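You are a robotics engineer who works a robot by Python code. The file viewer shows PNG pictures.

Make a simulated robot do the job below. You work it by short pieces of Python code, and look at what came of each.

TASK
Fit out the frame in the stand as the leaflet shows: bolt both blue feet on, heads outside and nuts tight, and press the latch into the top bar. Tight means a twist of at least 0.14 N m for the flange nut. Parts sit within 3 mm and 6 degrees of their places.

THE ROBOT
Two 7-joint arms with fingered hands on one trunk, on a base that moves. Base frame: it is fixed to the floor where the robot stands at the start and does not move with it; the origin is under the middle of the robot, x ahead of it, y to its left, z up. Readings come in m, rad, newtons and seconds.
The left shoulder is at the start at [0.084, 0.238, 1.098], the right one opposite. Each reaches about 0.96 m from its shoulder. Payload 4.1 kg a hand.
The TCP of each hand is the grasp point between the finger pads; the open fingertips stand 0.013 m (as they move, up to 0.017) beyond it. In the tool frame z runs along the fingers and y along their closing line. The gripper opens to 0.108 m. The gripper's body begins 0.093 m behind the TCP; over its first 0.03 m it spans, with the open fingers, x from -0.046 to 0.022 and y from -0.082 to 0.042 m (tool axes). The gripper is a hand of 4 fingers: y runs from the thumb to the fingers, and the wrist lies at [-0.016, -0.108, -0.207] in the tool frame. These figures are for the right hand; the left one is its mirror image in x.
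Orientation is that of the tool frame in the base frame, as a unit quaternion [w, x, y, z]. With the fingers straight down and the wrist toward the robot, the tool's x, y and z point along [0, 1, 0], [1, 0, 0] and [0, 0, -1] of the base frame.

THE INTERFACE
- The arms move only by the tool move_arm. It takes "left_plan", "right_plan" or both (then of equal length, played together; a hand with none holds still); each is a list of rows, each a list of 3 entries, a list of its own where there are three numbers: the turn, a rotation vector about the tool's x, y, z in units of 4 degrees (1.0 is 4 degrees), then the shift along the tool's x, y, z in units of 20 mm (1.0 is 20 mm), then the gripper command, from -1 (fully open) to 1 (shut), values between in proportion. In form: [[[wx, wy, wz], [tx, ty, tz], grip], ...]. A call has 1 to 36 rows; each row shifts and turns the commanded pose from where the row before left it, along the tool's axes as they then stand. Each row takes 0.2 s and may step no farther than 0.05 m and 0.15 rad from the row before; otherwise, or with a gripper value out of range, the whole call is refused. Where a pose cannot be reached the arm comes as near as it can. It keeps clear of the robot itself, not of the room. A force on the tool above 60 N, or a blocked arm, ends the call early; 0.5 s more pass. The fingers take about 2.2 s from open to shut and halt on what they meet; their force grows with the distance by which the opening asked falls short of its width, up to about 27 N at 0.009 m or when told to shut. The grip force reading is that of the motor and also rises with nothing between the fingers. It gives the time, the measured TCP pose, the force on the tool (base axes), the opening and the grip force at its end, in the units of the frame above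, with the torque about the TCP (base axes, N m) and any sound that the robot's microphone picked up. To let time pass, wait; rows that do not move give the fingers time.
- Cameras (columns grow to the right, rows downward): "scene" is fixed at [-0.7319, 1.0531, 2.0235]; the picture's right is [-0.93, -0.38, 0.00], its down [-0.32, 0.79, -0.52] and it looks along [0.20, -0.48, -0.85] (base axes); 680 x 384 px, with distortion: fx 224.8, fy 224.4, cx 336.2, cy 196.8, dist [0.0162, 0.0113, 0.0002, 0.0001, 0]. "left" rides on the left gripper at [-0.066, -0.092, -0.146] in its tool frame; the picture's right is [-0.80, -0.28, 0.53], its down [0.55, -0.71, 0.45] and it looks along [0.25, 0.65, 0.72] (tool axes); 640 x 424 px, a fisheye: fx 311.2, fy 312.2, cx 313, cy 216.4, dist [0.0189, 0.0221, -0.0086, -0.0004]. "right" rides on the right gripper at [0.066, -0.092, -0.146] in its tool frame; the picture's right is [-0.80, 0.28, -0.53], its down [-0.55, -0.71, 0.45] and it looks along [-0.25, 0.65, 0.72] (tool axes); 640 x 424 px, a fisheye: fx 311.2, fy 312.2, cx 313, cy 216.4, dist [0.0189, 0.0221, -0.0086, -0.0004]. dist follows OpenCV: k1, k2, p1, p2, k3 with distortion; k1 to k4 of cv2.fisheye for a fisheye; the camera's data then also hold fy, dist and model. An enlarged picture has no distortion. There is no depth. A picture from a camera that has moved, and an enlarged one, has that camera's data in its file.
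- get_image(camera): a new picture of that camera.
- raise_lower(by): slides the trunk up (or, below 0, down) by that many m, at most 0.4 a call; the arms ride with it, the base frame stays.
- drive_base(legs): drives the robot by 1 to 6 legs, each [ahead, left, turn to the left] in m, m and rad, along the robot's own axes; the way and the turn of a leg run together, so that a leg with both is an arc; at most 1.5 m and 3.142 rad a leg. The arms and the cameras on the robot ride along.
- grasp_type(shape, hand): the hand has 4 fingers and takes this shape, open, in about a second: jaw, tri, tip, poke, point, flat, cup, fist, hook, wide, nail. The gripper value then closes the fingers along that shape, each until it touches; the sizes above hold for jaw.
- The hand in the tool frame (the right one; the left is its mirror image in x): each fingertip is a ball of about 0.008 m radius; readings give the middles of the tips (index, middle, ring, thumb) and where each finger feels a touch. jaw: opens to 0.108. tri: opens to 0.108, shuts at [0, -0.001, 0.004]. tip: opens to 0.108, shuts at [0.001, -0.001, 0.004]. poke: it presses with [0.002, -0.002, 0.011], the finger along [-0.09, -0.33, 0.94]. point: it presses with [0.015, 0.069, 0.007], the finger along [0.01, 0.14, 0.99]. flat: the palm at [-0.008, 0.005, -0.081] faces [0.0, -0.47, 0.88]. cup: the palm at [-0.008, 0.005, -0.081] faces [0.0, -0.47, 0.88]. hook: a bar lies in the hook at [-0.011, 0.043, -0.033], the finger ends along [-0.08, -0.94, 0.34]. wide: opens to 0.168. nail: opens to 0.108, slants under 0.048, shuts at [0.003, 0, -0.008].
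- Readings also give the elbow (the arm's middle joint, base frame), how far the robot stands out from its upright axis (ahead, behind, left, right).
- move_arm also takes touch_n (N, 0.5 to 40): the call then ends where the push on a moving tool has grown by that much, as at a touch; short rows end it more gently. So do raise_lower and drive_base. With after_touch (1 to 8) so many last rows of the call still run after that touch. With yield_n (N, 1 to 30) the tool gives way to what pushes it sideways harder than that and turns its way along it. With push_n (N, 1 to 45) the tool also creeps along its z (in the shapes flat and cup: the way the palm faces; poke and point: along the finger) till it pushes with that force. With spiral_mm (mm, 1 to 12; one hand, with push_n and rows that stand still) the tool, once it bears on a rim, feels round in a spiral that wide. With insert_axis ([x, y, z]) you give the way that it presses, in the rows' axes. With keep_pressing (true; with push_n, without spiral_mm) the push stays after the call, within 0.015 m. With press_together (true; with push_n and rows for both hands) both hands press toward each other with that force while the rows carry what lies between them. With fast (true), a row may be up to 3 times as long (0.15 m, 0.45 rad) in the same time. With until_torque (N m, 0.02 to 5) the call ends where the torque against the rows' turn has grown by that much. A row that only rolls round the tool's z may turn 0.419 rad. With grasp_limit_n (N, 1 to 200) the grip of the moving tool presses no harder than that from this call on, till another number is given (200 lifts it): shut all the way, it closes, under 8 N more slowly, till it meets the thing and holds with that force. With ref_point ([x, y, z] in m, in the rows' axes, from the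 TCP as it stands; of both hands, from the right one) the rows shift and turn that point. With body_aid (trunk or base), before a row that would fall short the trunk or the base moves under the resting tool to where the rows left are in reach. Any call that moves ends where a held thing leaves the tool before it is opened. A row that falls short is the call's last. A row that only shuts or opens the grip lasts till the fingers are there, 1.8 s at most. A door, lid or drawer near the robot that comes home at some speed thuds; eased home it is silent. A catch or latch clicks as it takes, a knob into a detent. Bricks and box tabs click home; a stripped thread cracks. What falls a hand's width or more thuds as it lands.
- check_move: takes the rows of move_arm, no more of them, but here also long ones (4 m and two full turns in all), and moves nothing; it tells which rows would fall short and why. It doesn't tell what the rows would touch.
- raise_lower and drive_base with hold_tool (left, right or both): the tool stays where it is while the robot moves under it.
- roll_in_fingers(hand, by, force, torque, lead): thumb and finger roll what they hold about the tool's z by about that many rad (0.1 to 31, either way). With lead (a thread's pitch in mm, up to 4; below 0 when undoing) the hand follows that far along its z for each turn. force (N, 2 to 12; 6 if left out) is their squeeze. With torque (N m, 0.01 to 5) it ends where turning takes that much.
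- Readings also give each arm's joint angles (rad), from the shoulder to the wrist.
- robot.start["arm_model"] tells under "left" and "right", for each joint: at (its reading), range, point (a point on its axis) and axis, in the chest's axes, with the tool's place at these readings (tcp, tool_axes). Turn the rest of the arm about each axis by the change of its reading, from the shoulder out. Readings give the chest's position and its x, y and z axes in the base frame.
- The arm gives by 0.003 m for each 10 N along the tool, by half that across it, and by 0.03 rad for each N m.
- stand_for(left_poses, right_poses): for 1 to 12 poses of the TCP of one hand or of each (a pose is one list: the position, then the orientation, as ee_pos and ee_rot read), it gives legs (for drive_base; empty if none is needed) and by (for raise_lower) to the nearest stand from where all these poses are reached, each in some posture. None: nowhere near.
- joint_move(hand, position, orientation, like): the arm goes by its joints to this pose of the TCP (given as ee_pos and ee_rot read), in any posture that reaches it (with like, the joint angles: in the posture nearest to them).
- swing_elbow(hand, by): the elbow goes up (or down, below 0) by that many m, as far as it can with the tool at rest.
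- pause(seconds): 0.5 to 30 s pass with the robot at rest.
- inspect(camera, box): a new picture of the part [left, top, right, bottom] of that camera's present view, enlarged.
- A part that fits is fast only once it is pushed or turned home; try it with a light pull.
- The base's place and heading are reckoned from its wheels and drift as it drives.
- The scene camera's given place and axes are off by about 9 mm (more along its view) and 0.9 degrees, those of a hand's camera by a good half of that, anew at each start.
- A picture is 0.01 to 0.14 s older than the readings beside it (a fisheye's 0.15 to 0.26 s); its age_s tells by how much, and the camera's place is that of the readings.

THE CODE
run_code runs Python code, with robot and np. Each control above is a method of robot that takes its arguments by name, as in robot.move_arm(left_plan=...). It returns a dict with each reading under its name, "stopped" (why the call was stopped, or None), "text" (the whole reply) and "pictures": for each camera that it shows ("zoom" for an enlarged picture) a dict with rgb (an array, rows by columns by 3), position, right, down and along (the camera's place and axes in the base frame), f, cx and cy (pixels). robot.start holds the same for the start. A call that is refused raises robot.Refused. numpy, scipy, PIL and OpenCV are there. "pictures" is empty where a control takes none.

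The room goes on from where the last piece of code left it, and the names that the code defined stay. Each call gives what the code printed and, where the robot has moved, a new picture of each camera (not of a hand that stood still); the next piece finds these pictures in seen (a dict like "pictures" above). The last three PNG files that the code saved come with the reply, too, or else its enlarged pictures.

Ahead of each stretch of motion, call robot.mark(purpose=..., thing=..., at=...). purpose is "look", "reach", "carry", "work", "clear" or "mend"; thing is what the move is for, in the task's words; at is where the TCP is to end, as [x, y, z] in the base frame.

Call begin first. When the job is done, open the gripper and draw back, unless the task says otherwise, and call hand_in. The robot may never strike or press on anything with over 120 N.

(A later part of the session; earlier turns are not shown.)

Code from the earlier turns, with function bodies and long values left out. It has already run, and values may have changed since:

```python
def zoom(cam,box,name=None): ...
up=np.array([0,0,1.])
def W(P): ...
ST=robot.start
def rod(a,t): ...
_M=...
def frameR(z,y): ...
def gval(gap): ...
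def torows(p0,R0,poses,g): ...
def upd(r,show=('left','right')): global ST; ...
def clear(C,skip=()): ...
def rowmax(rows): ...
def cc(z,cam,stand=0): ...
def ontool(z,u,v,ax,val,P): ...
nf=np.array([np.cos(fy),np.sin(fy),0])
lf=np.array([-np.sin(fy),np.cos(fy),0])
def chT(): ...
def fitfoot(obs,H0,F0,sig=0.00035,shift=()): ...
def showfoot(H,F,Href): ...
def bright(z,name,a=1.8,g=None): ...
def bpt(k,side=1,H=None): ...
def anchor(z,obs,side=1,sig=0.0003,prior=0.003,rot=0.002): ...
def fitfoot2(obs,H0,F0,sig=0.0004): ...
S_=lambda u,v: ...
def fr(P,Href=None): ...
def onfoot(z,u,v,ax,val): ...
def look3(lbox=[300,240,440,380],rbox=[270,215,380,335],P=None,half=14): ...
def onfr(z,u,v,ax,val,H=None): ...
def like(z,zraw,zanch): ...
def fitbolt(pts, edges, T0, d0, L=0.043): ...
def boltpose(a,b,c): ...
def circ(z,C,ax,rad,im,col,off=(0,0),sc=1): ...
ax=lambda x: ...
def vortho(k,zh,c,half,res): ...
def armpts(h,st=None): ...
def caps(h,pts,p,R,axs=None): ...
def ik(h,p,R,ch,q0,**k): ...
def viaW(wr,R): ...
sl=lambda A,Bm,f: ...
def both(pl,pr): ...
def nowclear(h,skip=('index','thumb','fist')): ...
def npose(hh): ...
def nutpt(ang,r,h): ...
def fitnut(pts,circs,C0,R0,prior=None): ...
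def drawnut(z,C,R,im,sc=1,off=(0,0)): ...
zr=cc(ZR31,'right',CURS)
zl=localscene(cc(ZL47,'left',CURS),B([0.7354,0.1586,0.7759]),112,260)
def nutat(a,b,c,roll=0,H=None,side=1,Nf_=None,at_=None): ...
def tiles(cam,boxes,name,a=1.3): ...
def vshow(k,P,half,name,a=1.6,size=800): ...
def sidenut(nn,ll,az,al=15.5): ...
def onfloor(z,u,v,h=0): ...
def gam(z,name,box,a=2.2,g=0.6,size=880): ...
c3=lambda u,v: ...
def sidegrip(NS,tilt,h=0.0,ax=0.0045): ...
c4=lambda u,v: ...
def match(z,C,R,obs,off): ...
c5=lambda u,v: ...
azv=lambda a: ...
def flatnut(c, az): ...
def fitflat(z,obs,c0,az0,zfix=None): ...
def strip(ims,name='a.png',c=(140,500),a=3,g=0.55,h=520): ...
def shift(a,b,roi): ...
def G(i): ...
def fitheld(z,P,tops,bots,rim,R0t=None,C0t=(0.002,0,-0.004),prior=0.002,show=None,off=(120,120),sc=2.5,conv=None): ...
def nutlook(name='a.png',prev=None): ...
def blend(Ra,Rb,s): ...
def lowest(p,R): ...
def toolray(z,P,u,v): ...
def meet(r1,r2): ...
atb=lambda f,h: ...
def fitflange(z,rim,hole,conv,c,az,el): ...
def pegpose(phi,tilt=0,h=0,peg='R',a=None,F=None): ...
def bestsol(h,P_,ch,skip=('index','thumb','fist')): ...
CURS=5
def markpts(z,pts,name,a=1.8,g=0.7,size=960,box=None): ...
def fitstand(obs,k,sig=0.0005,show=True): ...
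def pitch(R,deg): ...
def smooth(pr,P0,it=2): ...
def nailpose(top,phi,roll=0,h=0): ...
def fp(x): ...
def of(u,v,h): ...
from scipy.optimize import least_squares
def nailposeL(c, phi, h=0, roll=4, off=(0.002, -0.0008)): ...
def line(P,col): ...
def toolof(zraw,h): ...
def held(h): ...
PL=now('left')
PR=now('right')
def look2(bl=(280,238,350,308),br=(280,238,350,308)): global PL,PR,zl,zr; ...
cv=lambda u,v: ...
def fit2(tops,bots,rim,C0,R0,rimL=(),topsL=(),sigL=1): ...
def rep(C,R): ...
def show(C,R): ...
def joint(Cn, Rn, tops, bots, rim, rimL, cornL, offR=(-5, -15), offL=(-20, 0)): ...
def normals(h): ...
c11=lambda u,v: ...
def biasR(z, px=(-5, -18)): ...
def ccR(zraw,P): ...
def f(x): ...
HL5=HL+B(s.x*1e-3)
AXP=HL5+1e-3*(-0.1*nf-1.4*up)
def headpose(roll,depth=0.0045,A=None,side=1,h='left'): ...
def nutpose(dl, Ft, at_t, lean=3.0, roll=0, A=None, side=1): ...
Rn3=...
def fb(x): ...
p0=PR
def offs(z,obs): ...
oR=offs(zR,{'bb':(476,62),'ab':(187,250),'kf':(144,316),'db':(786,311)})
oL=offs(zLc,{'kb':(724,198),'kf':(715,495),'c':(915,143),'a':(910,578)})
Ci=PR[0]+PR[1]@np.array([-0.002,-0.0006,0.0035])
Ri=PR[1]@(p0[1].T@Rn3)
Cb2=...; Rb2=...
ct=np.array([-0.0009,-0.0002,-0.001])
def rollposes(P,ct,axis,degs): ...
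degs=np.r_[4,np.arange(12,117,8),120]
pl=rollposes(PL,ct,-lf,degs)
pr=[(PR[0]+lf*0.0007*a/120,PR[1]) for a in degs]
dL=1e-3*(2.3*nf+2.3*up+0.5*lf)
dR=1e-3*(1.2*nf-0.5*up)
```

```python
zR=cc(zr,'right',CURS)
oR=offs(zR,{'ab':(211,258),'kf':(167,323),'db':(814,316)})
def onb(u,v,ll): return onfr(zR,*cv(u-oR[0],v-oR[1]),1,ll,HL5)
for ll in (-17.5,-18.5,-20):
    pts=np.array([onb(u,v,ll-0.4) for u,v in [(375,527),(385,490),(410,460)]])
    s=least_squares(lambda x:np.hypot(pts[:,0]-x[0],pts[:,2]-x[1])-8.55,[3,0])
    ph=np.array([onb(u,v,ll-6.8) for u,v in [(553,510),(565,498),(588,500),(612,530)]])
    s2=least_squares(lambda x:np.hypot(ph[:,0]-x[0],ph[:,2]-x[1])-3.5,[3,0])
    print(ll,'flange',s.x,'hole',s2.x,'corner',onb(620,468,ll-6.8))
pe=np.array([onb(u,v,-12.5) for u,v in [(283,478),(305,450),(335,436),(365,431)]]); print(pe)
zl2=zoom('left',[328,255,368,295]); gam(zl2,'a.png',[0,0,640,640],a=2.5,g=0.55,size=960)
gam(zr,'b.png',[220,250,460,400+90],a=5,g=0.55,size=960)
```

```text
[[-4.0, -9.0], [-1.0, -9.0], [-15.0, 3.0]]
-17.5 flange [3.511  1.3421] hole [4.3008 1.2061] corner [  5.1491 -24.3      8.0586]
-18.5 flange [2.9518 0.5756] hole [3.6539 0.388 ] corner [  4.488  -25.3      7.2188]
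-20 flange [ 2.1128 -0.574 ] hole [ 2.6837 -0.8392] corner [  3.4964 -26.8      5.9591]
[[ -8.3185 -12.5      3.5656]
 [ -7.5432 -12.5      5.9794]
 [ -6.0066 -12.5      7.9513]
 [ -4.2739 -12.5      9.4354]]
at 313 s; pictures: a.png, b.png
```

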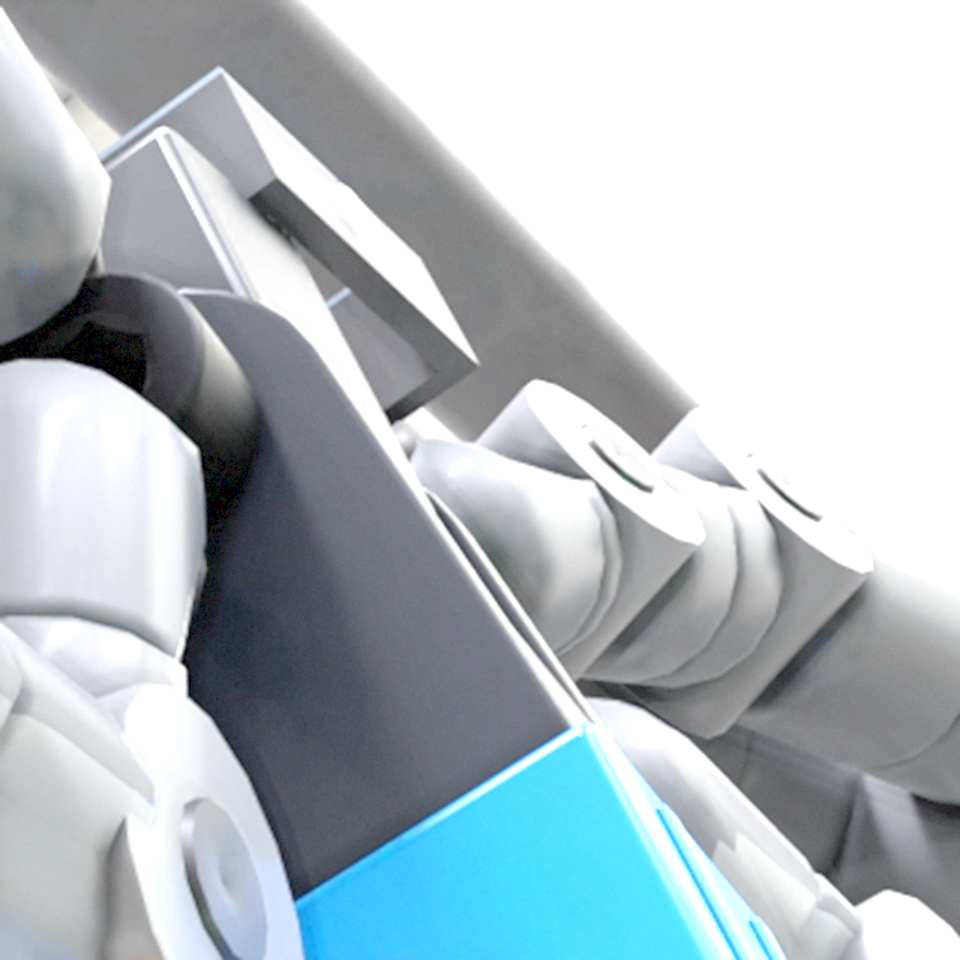

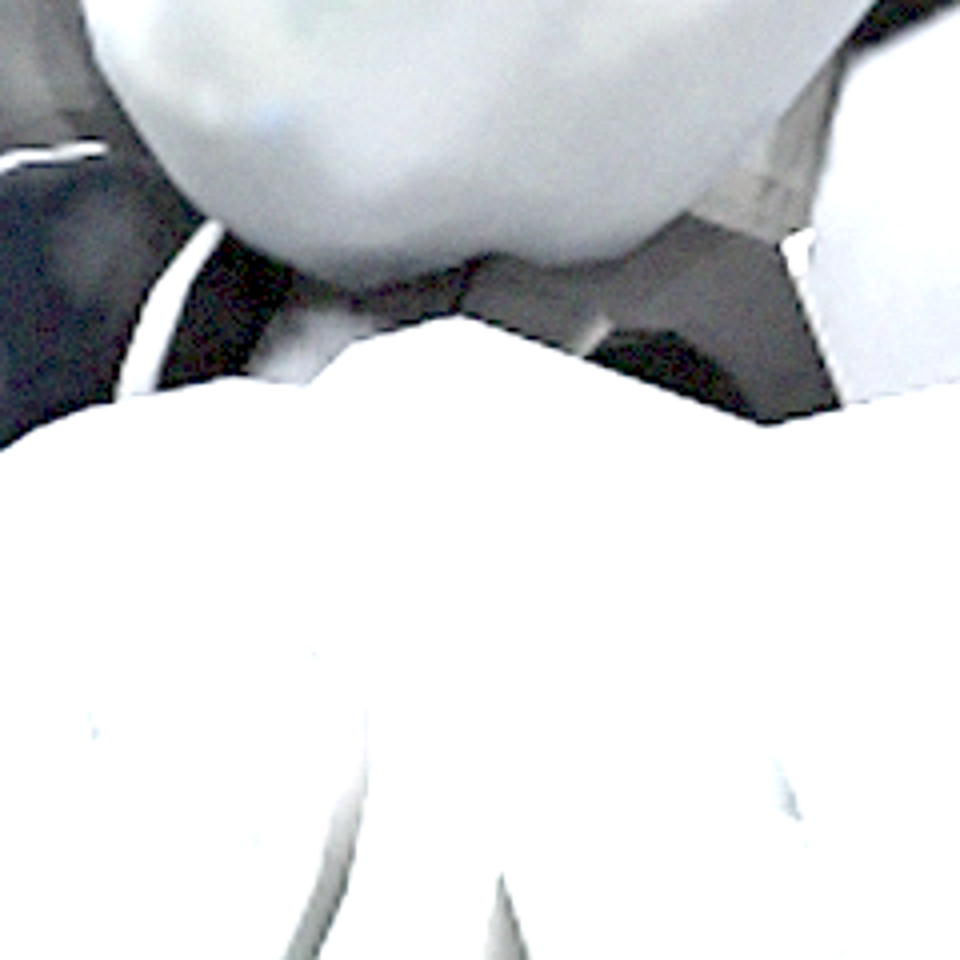

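```python
r=upd(robot.roll_in_fingers(hand='left',by=6.3,force=6))
print(ST['left_fingertips'],ST['right_fingertips']); normals('right')
print({k_:v for k_,v in r.items() if 'roll' in k_})
look2(bl=(270,225,370,325),br=(285,238,355,308))
```

```text
t 325.7 stopped: the grip shut on nothing
left W [0.5764 0.081  0.9964] F(W) [ 0.0513  0.6061 -1.8   ] T(W) [ 0.0023 -0.0315  0.02  ] gap 0.0002 gf 5.6 elbowW [0.4347 0.4898 0.9093] q [1.18, 0.384, -0.634, 1.164, -0.941, 1.508, -0.185]
right W [0.5734 0.029  0.9951] F(W) [-1.9418 -0.3306  1.4   ] T(W) [0.0025 0.0097 0.02  ] gap 0.0046 gf 2.2 elbowW [ 0.2619 -0.2824  0.8013] q [0.543, 0.817, -0.522, 1.651, 0.175, 1.007, 1.225]
  > right_touch: [[-0.0016, 0.0047, 0.0053], -, -, [-0.0011, -0.0056, 0.004]]
  > fingers rolled: 2.81
  > strokes: 2
  > stopped: the grip shut on nothing
[[-0.0028, 0.0057, -0.0075], [0.0085, -0.0038, -0.0516], [0.0269, -0.0073, -0.0613], [-0.0026, -0.0079, -0.0089]] [[0.0014, 0.009, 0.0047], [-0.0085, -0.0035, -0.057], [-0.0269, -0.0067, -0.065], [-0.0002, -0.0121, 0.0024]]
right 0 [-3.  -4.3  0.6] axial tilt 8.0 side -35.0
right 3 [-0.9  6.5  1.6] axial tilt 14.0 side -8.0
{'fingers rolled': 2.81}
at 326 s; pictures: scene, left, a.png, b.png
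```

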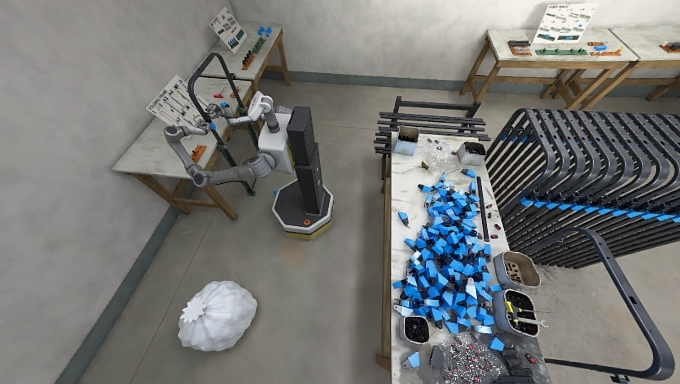

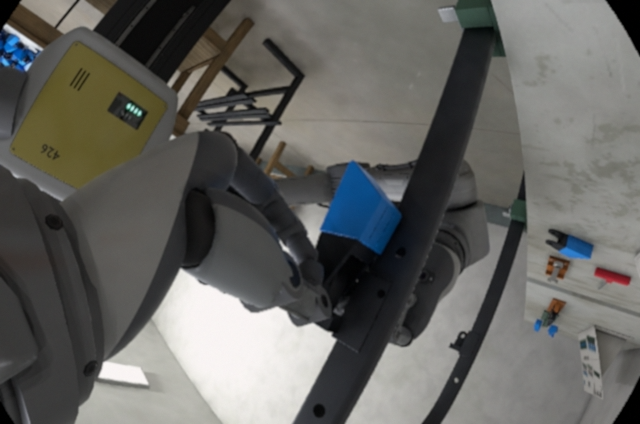

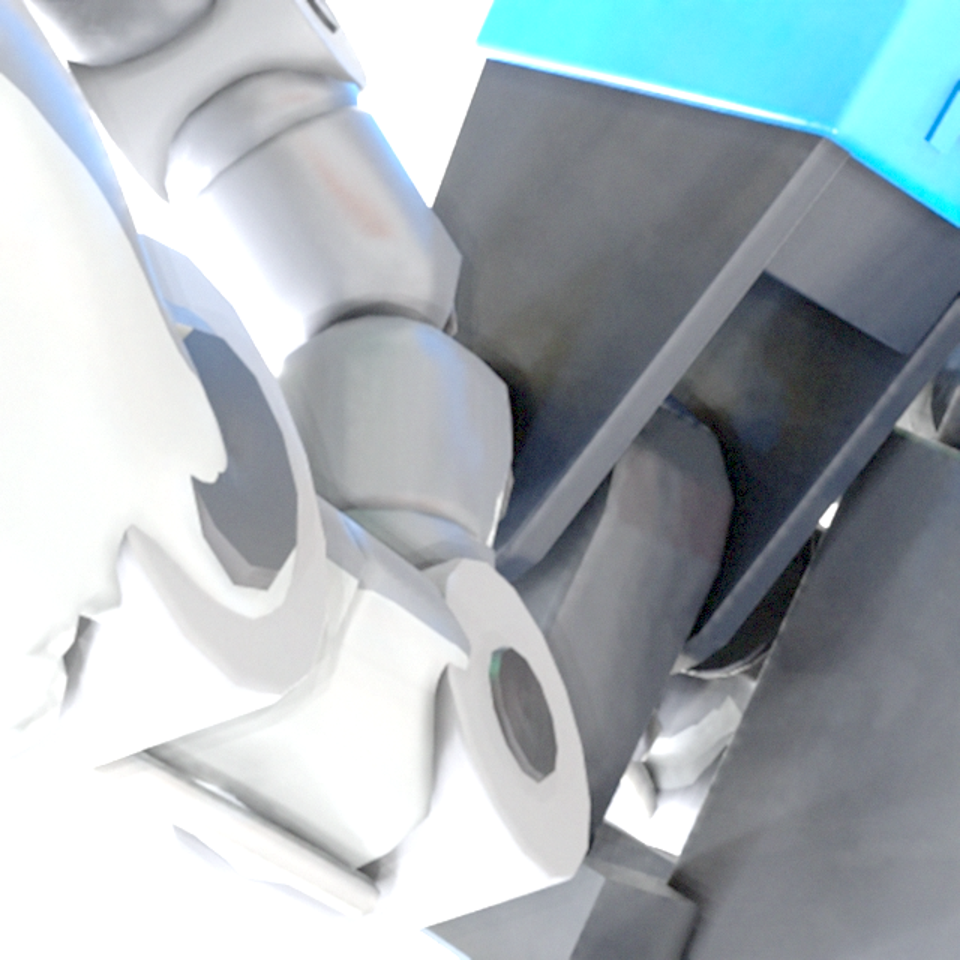

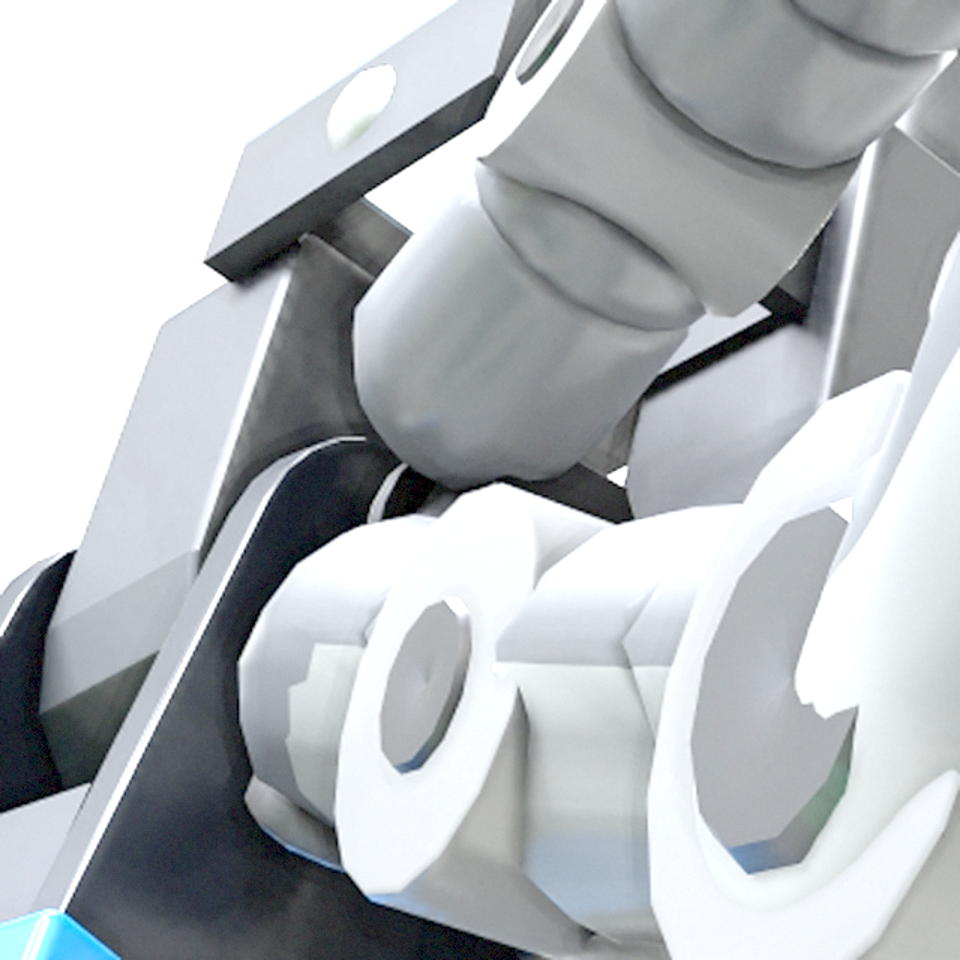

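```python
print(r['text'])
print(np.array([W(PL[1][:,i]) for i in range(3)]).round(3), fr(PL[0],HL5))
rollnow=np.degrees(np.arctan2(PL[1][:,1]@up,PL[1][:,1]@nf))%360; print(rollnow)
def hp2(roll,depth=0.006,A=None,side=1,h='left'):
    A=AXP if A is None else A
    y=np.cos(np.radians(roll))*nf+side*np.sin(np.radians(roll))*up
    sx=-1 if h=='left' else 1
    R=frameR(-side*lf,y)
    return A+side*(0.0196-depth)*lf-R@np.array([0.002*sx,-0.0003,0.0005]),R
def orbit(h,q0,angs,ch,f):
    q=np.array(q0)
    for a in angs:
        for _ in range(2): q,e,pts=ik(h,*f(a),ch,q,it=20,wpost=0.02)
        C=caps(h,pts,*f(a)); rng=_M[h]['rng']
        print(int(a),q.round(2),round(e,3),'m %.2f'%np.minimum(q-rng[:,0],rng[:,1]-q).min(),W(pts[3]).round(2),clear(C,('index','thumb','fist','palm')))
orbit('left',ST['left_joint angles'],np.arange(rollnow,-140,-20),chT(),hp2)
print(); orbit('left',ST['left_joint angles'],np.arange(rollnow,420,20),chT(),hp2)
```

```text
t: 325.7
left_ee_pos: [0.5385, 0.2209, 0.9964]
left_ee_rot: [0.252, 0.373, -0.573, 0.685]
left_force: [-0.1, 0.6, -1.8]
left_mean force: [-0.14, -0.21, -0.63]
left_torque: [0.01, -0.03, 0.02]
left_finger_gap: 0.0002
left_grip_force: 5.6
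left_shape: nail
left_fingertips: [[-0.0028, 0.0057, -0.0075], [0.0085, -0.0038, -0.0516], [0.0269, -0.0073, -0.0613], [-0.0026, -0.0079, -0.0089]]
left_joint angles: [1.18, 0.384, -0.634, 1.164, -0.941, 1.508, -0.185]
left_elbow: [0.3003, 0.582, 0.9093]
right_ee_pos: [0.5485, 0.1697, 0.9951]
right_ee_rot: [-0.068, -0.065, 0.677, 0.73]
right_force: [-1.8, -0.8, 1.4]
right_mean force: [-1.92, -0.32, 0.28]
right_torque: [0.0, 0.01, 0.02]
right_finger_gap: 0.0046
right_grip_force: 2.2
right_shape: tip
right_fingertips: [[0.0014, 0.009, 0.0047], [-0.0085, -0.0035, -0.057], [-0.0269, -0.0067, -0.065], [-0.0002, -0.0121, 0.0024]]
right_touch: [[-0.0016, 0.0047, 0.0053], -, -, [-0.0011, -0.0056, 0.004]]
right_joint angles: [0.543, 0.817, -0.522, 1.651, 0.175, 1.007, 1.225]
right_elbow: [0.3235, -0.209, 0.8013]
trunk travel left (down, up): [-0.516, 0.424]
robot x, y, heading: [-0.0675, 0.1903, 0.254]
stands out: [0.766, 0.289, 0.368, 0.574]
chest position: [-0.0634, 0.192, 1.01]
chest axes: [[0.9678, 0.2519, -0.0042], [-0.2519, 0.9678, 0.001], [0.0043, 0.0001, 1.0]]
fingers rolled: 2.81
strokes: 2
stopped: the grip shut on nothing
[[-0.595  0.079  0.8  ]
 [-0.803 -0.006 -0.596]
 [-0.042 -0.997  0.067]] [ 2.5 21.   1.1]
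216.607321029774
216 [ 1.23  0.44 -0.76  1.19 -0.88  1.43 -0.15] 0.0 m 0.58 [0.47 0.49 0.93] (np.float64(0.105), 'w2', 'footL')
196 [ 1.23  0.42 -0.83  1.12 -0.64  1.44 -0.  ] 0.0 m 0.57 [0.47 0.49 0.93] (np.float64(0.105), 'w2', 'footL')
176 [ 1.2   0.4  -0.88  1.1  -0.43  1.41  0.18] 0.0 m 0.60 [0.46 0.48 0.91] (np.float64(0.08), 'wrist', 'latch')
156 [ 1.14  0.39 -0.91  1.14 -0.24  1.32  0.37] 0.0 m 0.69 [0.45 0.49 0.89] (np.float64(0.048), 'wrist', 'latch')
136 [ 1.07  0.39 -0.92  1.23 -0.08  1.17  0.55] 0.0 m 0.79 [0.44 0.49 0.86] (np.float64(0.036), 'wrist', 'latch')
116 [ 0.98  0.4  -0.91  1.37  0.06  0.97  0.72] 0.0 m 0.80 [0.43 0.51 0.84] (np.float64(0.046), 'wrist', 'table')
96 [ 0.89  0.4  -0.89  1.53  0.19  0.72  0.86] 0.0 m 0.80 [0.41 0.52 0.81] (np.float64(0.062), 'wrist', 'table')
76 [ 0.8   0.39 -0.83  1.7   0.32  0.42  0.98] 0.0 m 0.79 [0.38 0.52 0.78] (np.float64(0.094), 'wrist', 'table')
56 [ 0.7   0.32 -0.73  1.86  0.42  0.07  1.08] 0.0 m 0.65 [0.36 0.51 0.75] (np.float64(0.103), 'w2', 'footL')
36 [ 0.62  0.2  -0.61  1.98  0.42 -0.31  1.26] 0.0 m 0.53 [0.33 0.47 0.72] (np.float64(0.105), 'w2', 'footL')
16 [ 0.61  0.13 -0.56  2.07  0.36 -0.66  1.55] 0.0 m 0.44 [0.33 0.45 0.71] (np.float64(0.106), 'w2', 'headL')
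-3 [ 0.67  0.14 -0.54  2.13  0.38 -0.96  1.87] 0.0 m 0.39 [0.34 0.44 0.73] (np.float64(0.107), 'w2', 'headL')
-23 [ 0.77  0.18 -0.53  2.15  0.52 -1.2   2.19] 0.0 m 0.36 [0.37 0.45 0.76] (np.float64(0.107), 'w2', 'headL')
-43 [ 0.87  0.24 -0.5   2.14  0.75 -1.37  2.49] 0.0 m 0.38 [0.4  0.47 0.79] (np.float64(0.106), 'w2', 'headL')
-63 [ 0.97  0.31 -0.48  2.08  1.04 -1.44  2.76] 0.0 m 0.24 [0.43 0.48 0.83] (np.float64(0.106), 'w2', 'headL')
-83 [ 1.06  0.38 -0.47  1.98  1.34 -1.44  2.97] 0.003 m 0.03 [0.44 0.5  0.87] (np.float64(0.106), 'w2', 'headL')
-103 [ 1.19  0.53 -0.61  1.85  1.73 -1.28  2.97] 0.051 m 0.03 [0.46 0.53 0.94] (np.float64(0.107), 'w2', 'headL')
-123 [ 1.51  0.73 -1.05  1.65  2.39 -1.01  2.97] 0.002 m 0.03 [0.46 0.56 1.06] (np.float64(0.106), 'w2', 'headL')

216 [ 1.23  0.44 -0.76  1.19 -0.88  1.43 -0.15] 0.0 m 0.58 [0.47 0.49 0.93] (np.float64(0.105), 'w2', 'footL')
236 [ 1.28  0.54 -0.84  1.32 -0.98  1.29 -0.34] 0.0 m 0.72 [0.47 0.52 0.96] (np.float64(0.106), 'w2', 'headL')
256 [ 1.32  0.62 -0.91  1.45 -1.12  1.12 -0.48] 0.0 m 0.88 [0.46 0.55 0.98] (np.float64(0.107), 'w2', 'headL')
276 [ 1.35  0.7  -0.97  1.59 -1.3   0.94 -0.58] 0.0 m 0.93 [0.46 0.57 1.  ] (np.float64(0.106), 'w2', 'headL')
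296 [ 1.37  0.76 -1.03  1.71 -1.55  0.76 -0.6 ] 0.0 m 0.80 [0.45 0.59 1.02] (np.float64(0.106), 'w2', 'headL')
316 [ 1.38  0.8  -1.05  1.82 -1.91  0.63 -0.53] 0.0 m 0.69 [0.45 0.6  1.03] (np.float64(0.106), 'w2', 'headL')
336 [ 1.29  0.77 -0.97  1.92 -2.34  0.62 -0.5 ] 0.0 m 0.52 [0.44 0.6  0.99] (np.float64(0.107), 'w2', 'headL')
356 [ 1.14  0.72 -0.86  1.98 -2.67  0.58 -0.63] 0.0 m 0.19 [0.43 0.6  0.94] (np.float64(0.107), 'w2', 'headL')
376 [ 0.94  0.6  -0.7   1.94 -2.79  0.41 -1.04] 0.0 m 0.07 [0.41 0.58 0.86] (np.float64(0.106), 'w2', 'headL')
396 [ 0.86  0.53 -0.65  1.84 -2.77  0.12 -1.45] 0.0 m 0.09 [0.4  0.57 0.82] (np.float64(0.105), 'w2', 'footL')
416 [ 0.89  0.54 -0.7   1.71 -2.76 -0.21 -1.73] 0.0 m 0.11 [0.4  0.57 0.83] (np.float64(0.103), 'w2', 'footL')
at 326 s; pictures: none, as the robot has not moved
```

```python
AL=AXP+1e-3*(-0.8*nf+1.8*up); ctL=np.array([-0.0033,-0.0009,0.0005])
def hp3(roll,lt,A=None,ct=None,side=1):
    A=AL if A is None else A; ct=ctL if ct is None else ct
    y=np.cos(np.radians(roll))*nf+side*np.sin(np.radians(roll))*up
    R=frameR(-side*lf,y); return A+side*lt*lf-R@ct,R
angs=np.linspace(217,-60,14)[1:]
pl=[PL]+[hp3(a,0.0215-0.0075*max(0,(i-8)/4)) for i,a in enumerate(angs)]
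rl=torows(*PL,pl,gval(0.024)); print(rowmax(rl))
try:
    print(robot.check_move(left_plan=rl)['text'][:200])
except Exception as e: print(e)
```

```text
(np.float64(0.3730710699471855), np.float64(0.005733943166421735))
every row is in reach
left fingertips at the last pose, as now bent (base frame): [[0.538, 0.221, 0.99], [0.512, 0.26, 0.992], [0.492, 0.264, 0.987], [0.53, 0.22, 1.001]]
at 326 s; pictures: scene
```

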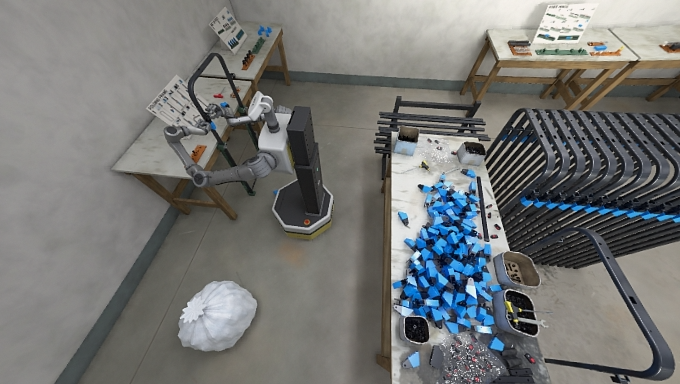

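```python
def refrows(P,poses,ct,g): return torows(P[0]+P[1]@ct,P[1],[(p+R@ct,R) for p,R in poses],g)
def rollrows(deg,g,step=22.0):
    k_=int(np.ceil(abs(deg)/step))+1; w=np.ones(k_); w[0]=w[-1]=0.5; w*=deg/w.sum()
    return [[[0,0,float(a/4)],[0,0,0],float(g)] for a in w]
rl=refrows(PL,[hp3(rollnow,0.0215)],ctL,gval(0.024))+rollrows(-60-rollnow,gval(0.024))+refrows(hp3(-60,0.0215),[hp3(-60,0.0175),hp3(-60,0.0145)],ctL,gval(0.024))
robot.mark(purpose="work",thing="left foot's bolt",at=[float(x) for x in hp3(-60,0.0145)[0]])
r=upd(robot.move_arm(left_plan=rl,ref_point=ctL.tolist()))
print(ST['left_fingertips'],ST['right_fingertips']); normals('right')
look2(bl=(270,225,370,325),br=(285,238,355,308))
print(fr(PL[0],HL5),fr(hp3(-60,0.0145)[0],HL5))
```

```text
t 329.6 stopped: None
left W [0.5713 0.0739 0.994 ] F(W) [ 0.3401  0.1197 -0.4   ] T(W) [ 0.0122  0.0072 -0.03  ] gap 0.0233 gf 0.1 elbowW [0.4062 0.5226 0.8518] q [1.009, 0.426, -0.59, 2.122, 1.028, -1.304, 2.815]
right W [0.5729 0.029  0.9953] F(W) [-2.3047 -0.1349  0.2   ] T(W) [-0.0049 -0.0194  0.07  ] gap 0.0046 gf 2.9 elbowW [ 0.2619 -0.2824  0.8013] q [0.543, 0.817, -0.522, 1.651, 0.175, 1.005, 1.225]
  > right_touch: [[-0.0021, 0.0037, 0.0047], -, -, [-0.0013, -0.0042, 0.0039]]
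  > left joints allow a turn about the tool's z of: [6.283, -0.698]
[[-0.0019, 0.0209, -0.0072], [0.0102, -0.004, -0.0511], [0.0268, -0.0074, -0.0597], [0.0008, -0.0201, -0.0092]] [[0.0007, 0.008, 0.0052], [-0.0085, -0.0035, -0.057], [-0.0269, -0.0067, -0.065], [-0.0002, -0.0121, 0.0024]]
right 0 [-2.8 -4.3 -0.5] axial tilt -7.0 side -33.0
right 3 [-1.1  7.9  1.5] axial tilt 11.0 side -8.0
[-5.3 13.4 -3.5] [-3.3 15.  -2. ]
at 330 s; pictures: scene, left, a.png, b.png
```

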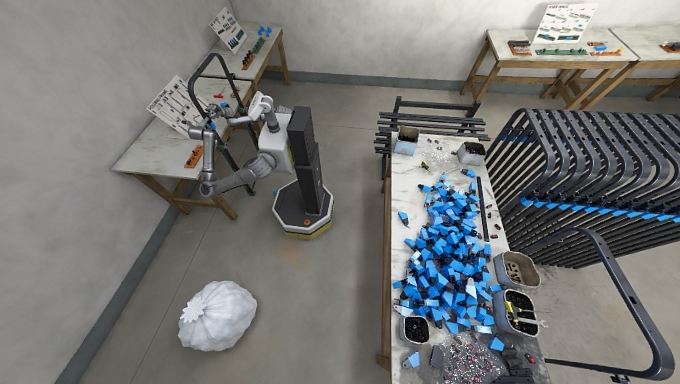

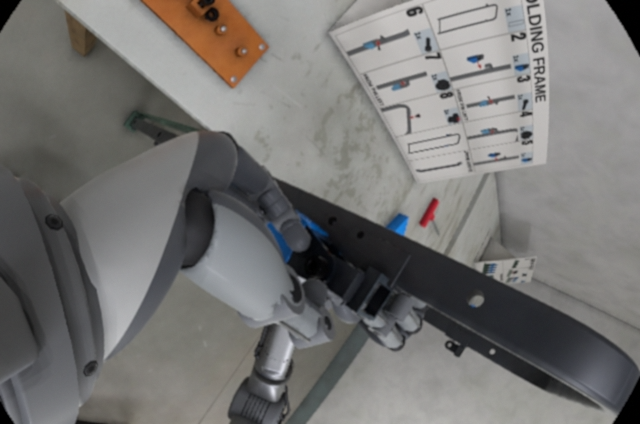

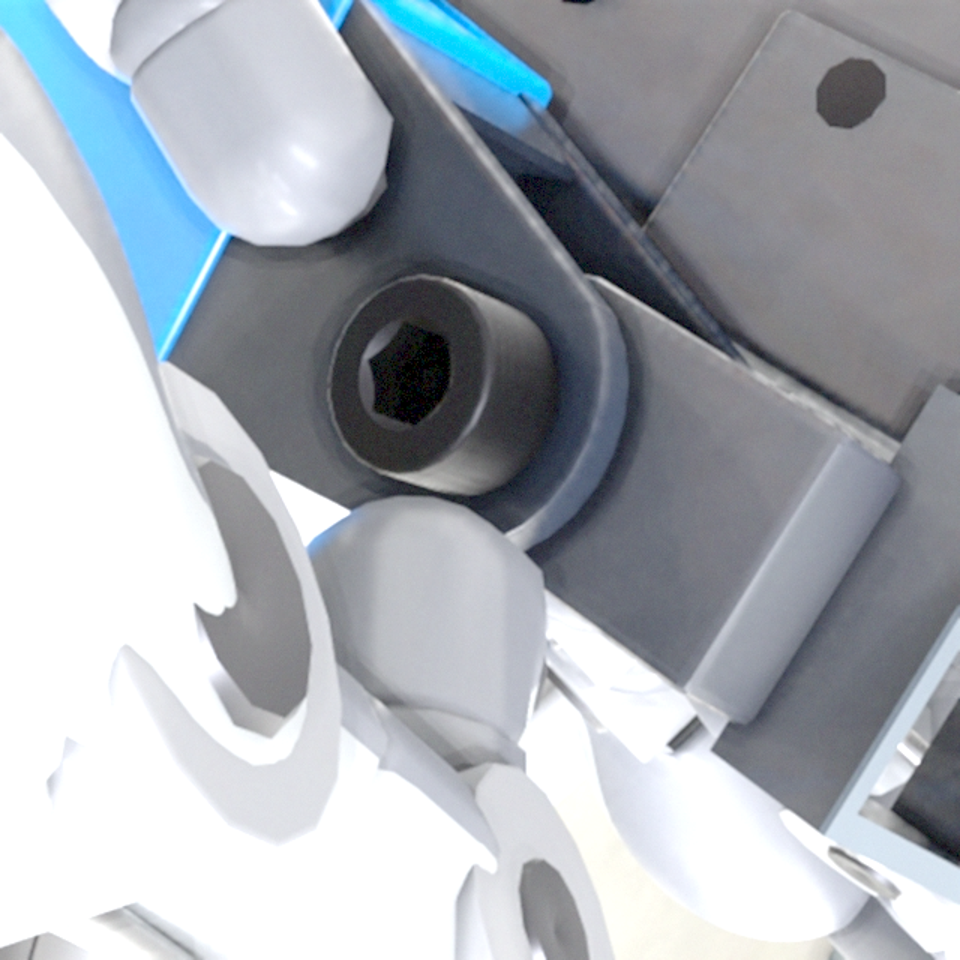

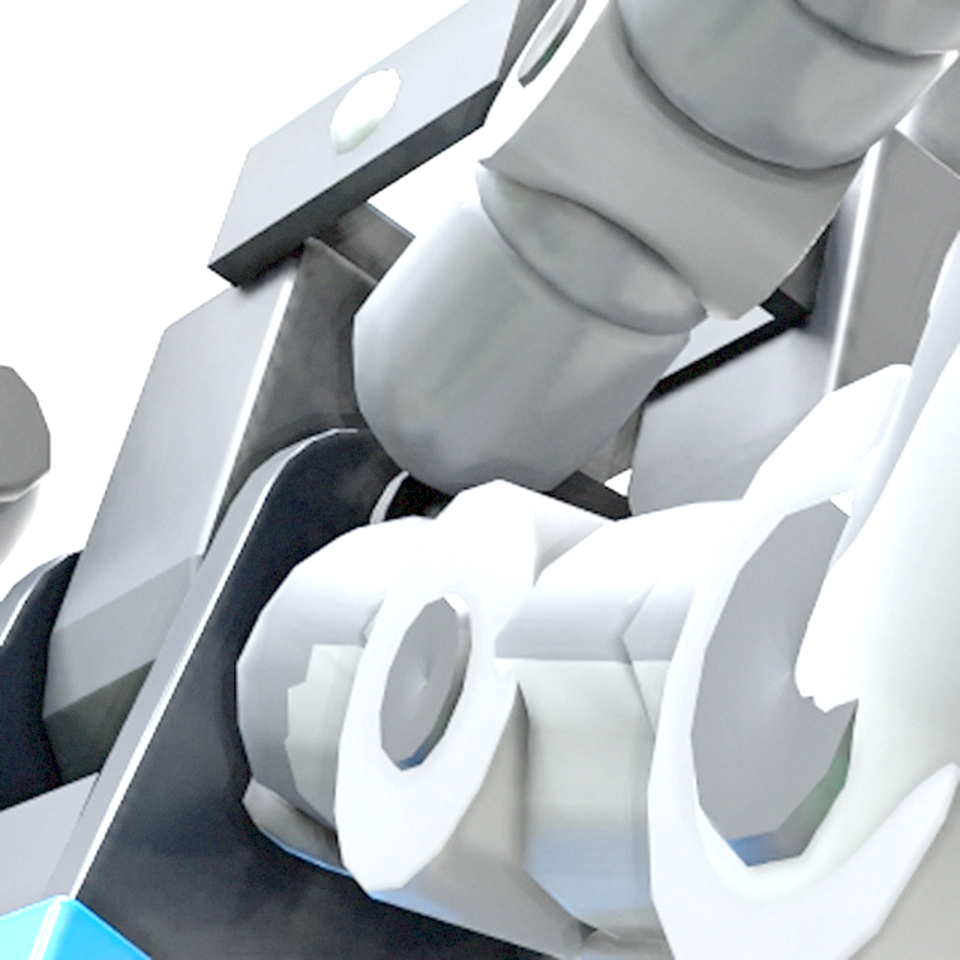

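```python
zLc=cc(zl,'left',CURS)
oL=offs(zLc,{'kb':(842,440),'kf':(690,688),'a':(824,832),'ab':(713,745),'sh':(851,92)})
for ll in (19,19.6,21):
    X=onfr(zLc,*cv(405-oL[0],375-oL[1]),1,ll,HL5); print(ll,X)
for zt in (-0.006,-0.005,-0.004,-0.003): print(zt,(ontool(zLc,*cv(405,375),2,zt,PL)*1000).round(1), np.mean([np.linalg.norm(ontool(zLc,*cv(*p),2,zt,PL)-ontool(zLc,*cv(405,375),2,zt,PL)) for p in [(329,385),(345,325),(400,280),(450,283),(487,340),(478,420),(420,470),(360,458)]]))
```

```text
[[3.0, -16.0], [11.0, -15.0], [2.0, -10.0], [1.0, -19.0], [3.0, -13.0]]
19 [-2.8061 19.     -0.0279]
19.6 [-2.7851 19.6     0.449 ]
21 [-2.7361 21.      1.5617]
-0.006 [-4.6 -1.3 -6. ] 0.006520956091615789
-0.005 [-4.2 -0.6 -5. ] 0.00656559299731407
-0.004 [-3.8  0.  -4. ] 0.006610229903012349
-0.003 [-3.3  0.7 -3. ] 0.006654866808710625
at 330 s; pictures: none, as the robot has not moved
```

```python
p1=PL[0]+PL[1]@np.array([-0.002,-0.0003,0.0008])
pl=[(p1,PL[1]),(p1,PL[1]),(p1+0.0015*lf,PL[1]),(p1+0.003*lf,PL[1]),(p1+0.003*lf,PL[1])]
prev=(zl['rgb'],zr['rgb'])
r=upd(robot.move_arm(left_plan=torows(*PL,pl,[gval(0.022),1,1,1,1]),grasp_limit_n=8))
print(ST['left_fingertips'],ST['right_fingertips']); normals('right')
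look2(bl=(270,225,370,325),br=(285,238,355,308))
```

```text
t 331.9 stopped: None
left W [0.5726 0.077  0.9948] F(W) [-1.254  1.558 -1.3  ] T(W) [ 0.0507 -0.0439  0.02  ] gap 0.0053 gf 3.6 elbowW [0.4066 0.5272 0.8578] q [1.011, 0.429, -0.585, 2.121, 1.035, -1.304, 2.812]
right W [0.5724 0.0308 0.9958] F(W) [-2.2819 -0.4503  1.4   ] T(W) [ 0.0144 -0.0243 -0.01  ] gap 0.0046 gf 2.3 elbowW [ 0.2619 -0.2824  0.8013] q [0.543, 0.817, -0.522, 1.649, 0.175, 1.007, 1.225]
  > left_touch: [[-0.004, 0.0056, -0.0043], -, -, [-0.0008, -0.0067, -0.0013]]
  > right_touch: [[-0.0022, 0.0038, 0.005], -, -, [-0.0016, -0.006, 0.0038]]
  > left joints allow a turn about the tool's z of: [6.283, -0.698]
[[-0.0031, 0.009, -0.0085], [0.0088, -0.0039, -0.0618], [0.0264, -0.0062, -0.0698], [-0.0021, -0.0119, -0.008]] [[0.0011, 0.0078, 0.0045], [-0.0085, -0.0035, -0.057], [-0.0269, -0.0067, -0.065], [-0.0002, -0.0121, 0.0024]]
right 0 [-3.3 -4.   0.5] axial tilt 7.0 side -40.0
right 3 [-1.4  6.1  1.4] axial tilt 13.0 side -13.0
at 332 s; pictures: scene, left, a.png, b.png
```

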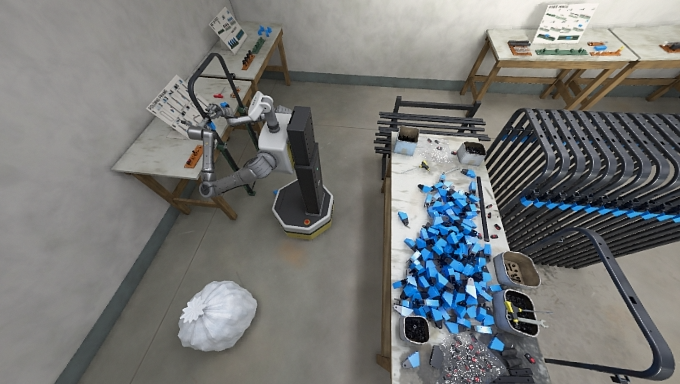

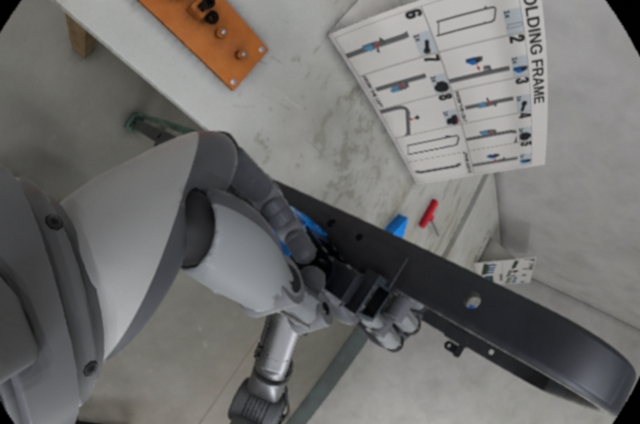

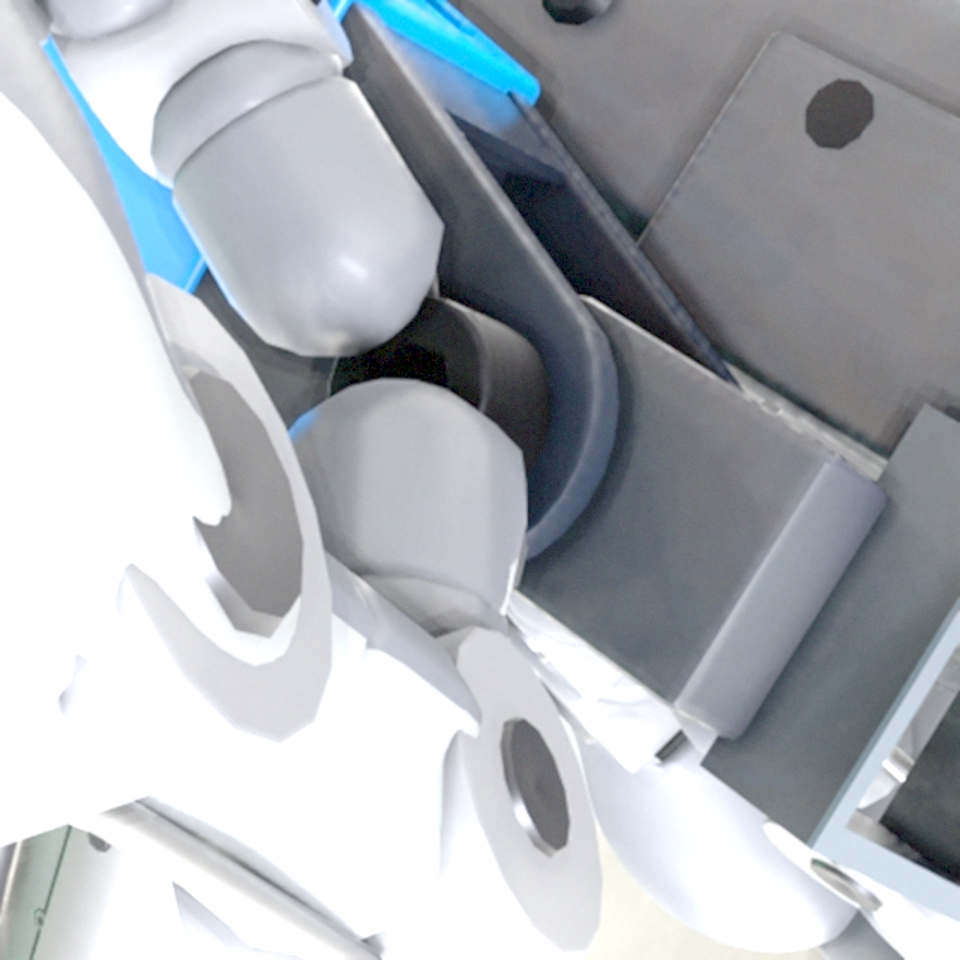

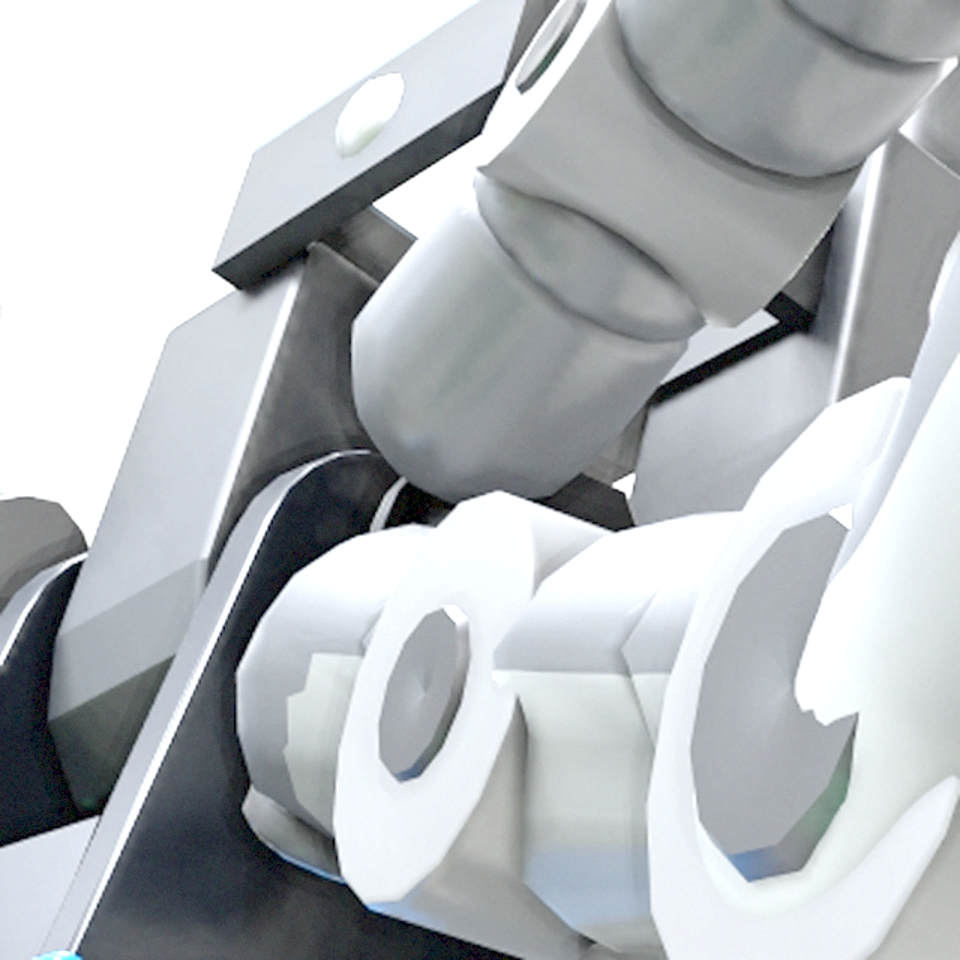

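```python
pl=[PL,(PL[0]+0.0012*lf,PL[1]),(PL[0]+0.0025*lf,PL[1]),(PL[0]+0.0025*lf,PL[1]),(PL[0]+0.0025*lf,PL[1])]
prev=(zl['rgb'],zr['rgb'])
r=upd(robot.move_arm(left_plan=torows(*PL,pl,1.0)))
print(ST['left_fingertips'],ST['right_fingertips']); normals('right'); print(W(ST['left_mean force']),W(ST['right_mean force']))
look2(bl=(270,225,370,325),br=(285,238,355,308))
```

```text
t 333.4 stopped: None
left W [0.5719 0.0788 0.9952] F(W) [0.4921 1.5257 2.4   ] T(W) [0.0025 0.0097 0.    ] gap 0.0047 gf 3.9 elbowW [0.4054 0.5273 0.8573] q [1.007, 0.435, -0.581, 2.126, 1.04, -1.304, 2.81]
right W [0.5724 0.0308 0.9959] F(W) [-3.0818 -0.3496  0.7   ] T(W) [ 0.    0.   -0.03] gap 0.0044 gf 2.4 elbowW [ 0.2619 -0.2824  0.8013] q [0.543, 0.817, -0.522, 1.649, 0.175, 1.007, 1.225]
  > left_touch: [[-0.0058, 0.0054, -0.0006], -, -, [-0.0012, -0.0059, 0.0005]]
  > right_touch: [[-0.0023, 0.0035, 0.005], -, -, [-0.0022, -0.0054, 0.0046]]
  > left joints allow a turn about the tool's z of: [6.283, -0.698]
[[-0.0031, 0.009, -0.0085], [0.0093, -0.0038, -0.0596], [0.0273, -0.0059, -0.0663], [-0.0023, -0.0109, -0.0089]] [[0.0006, 0.0073, 0.0049], [-0.0085, -0.0035, -0.057], [-0.0269, -0.0067, -0.065], [-0.0002, -0.0121, 0.0024]]
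right 0 [-2.9 -3.8  0.1] axial tilt 2.0 side -37.0
right 3 [-2.   6.7  2.2] axial tilt 18.0 side -17.0
[-0.8676  0.1592  1.12  ] [-2.6939 -0.366   1.04  ]
at 333 s; pictures: scene, a.png, b.png
```

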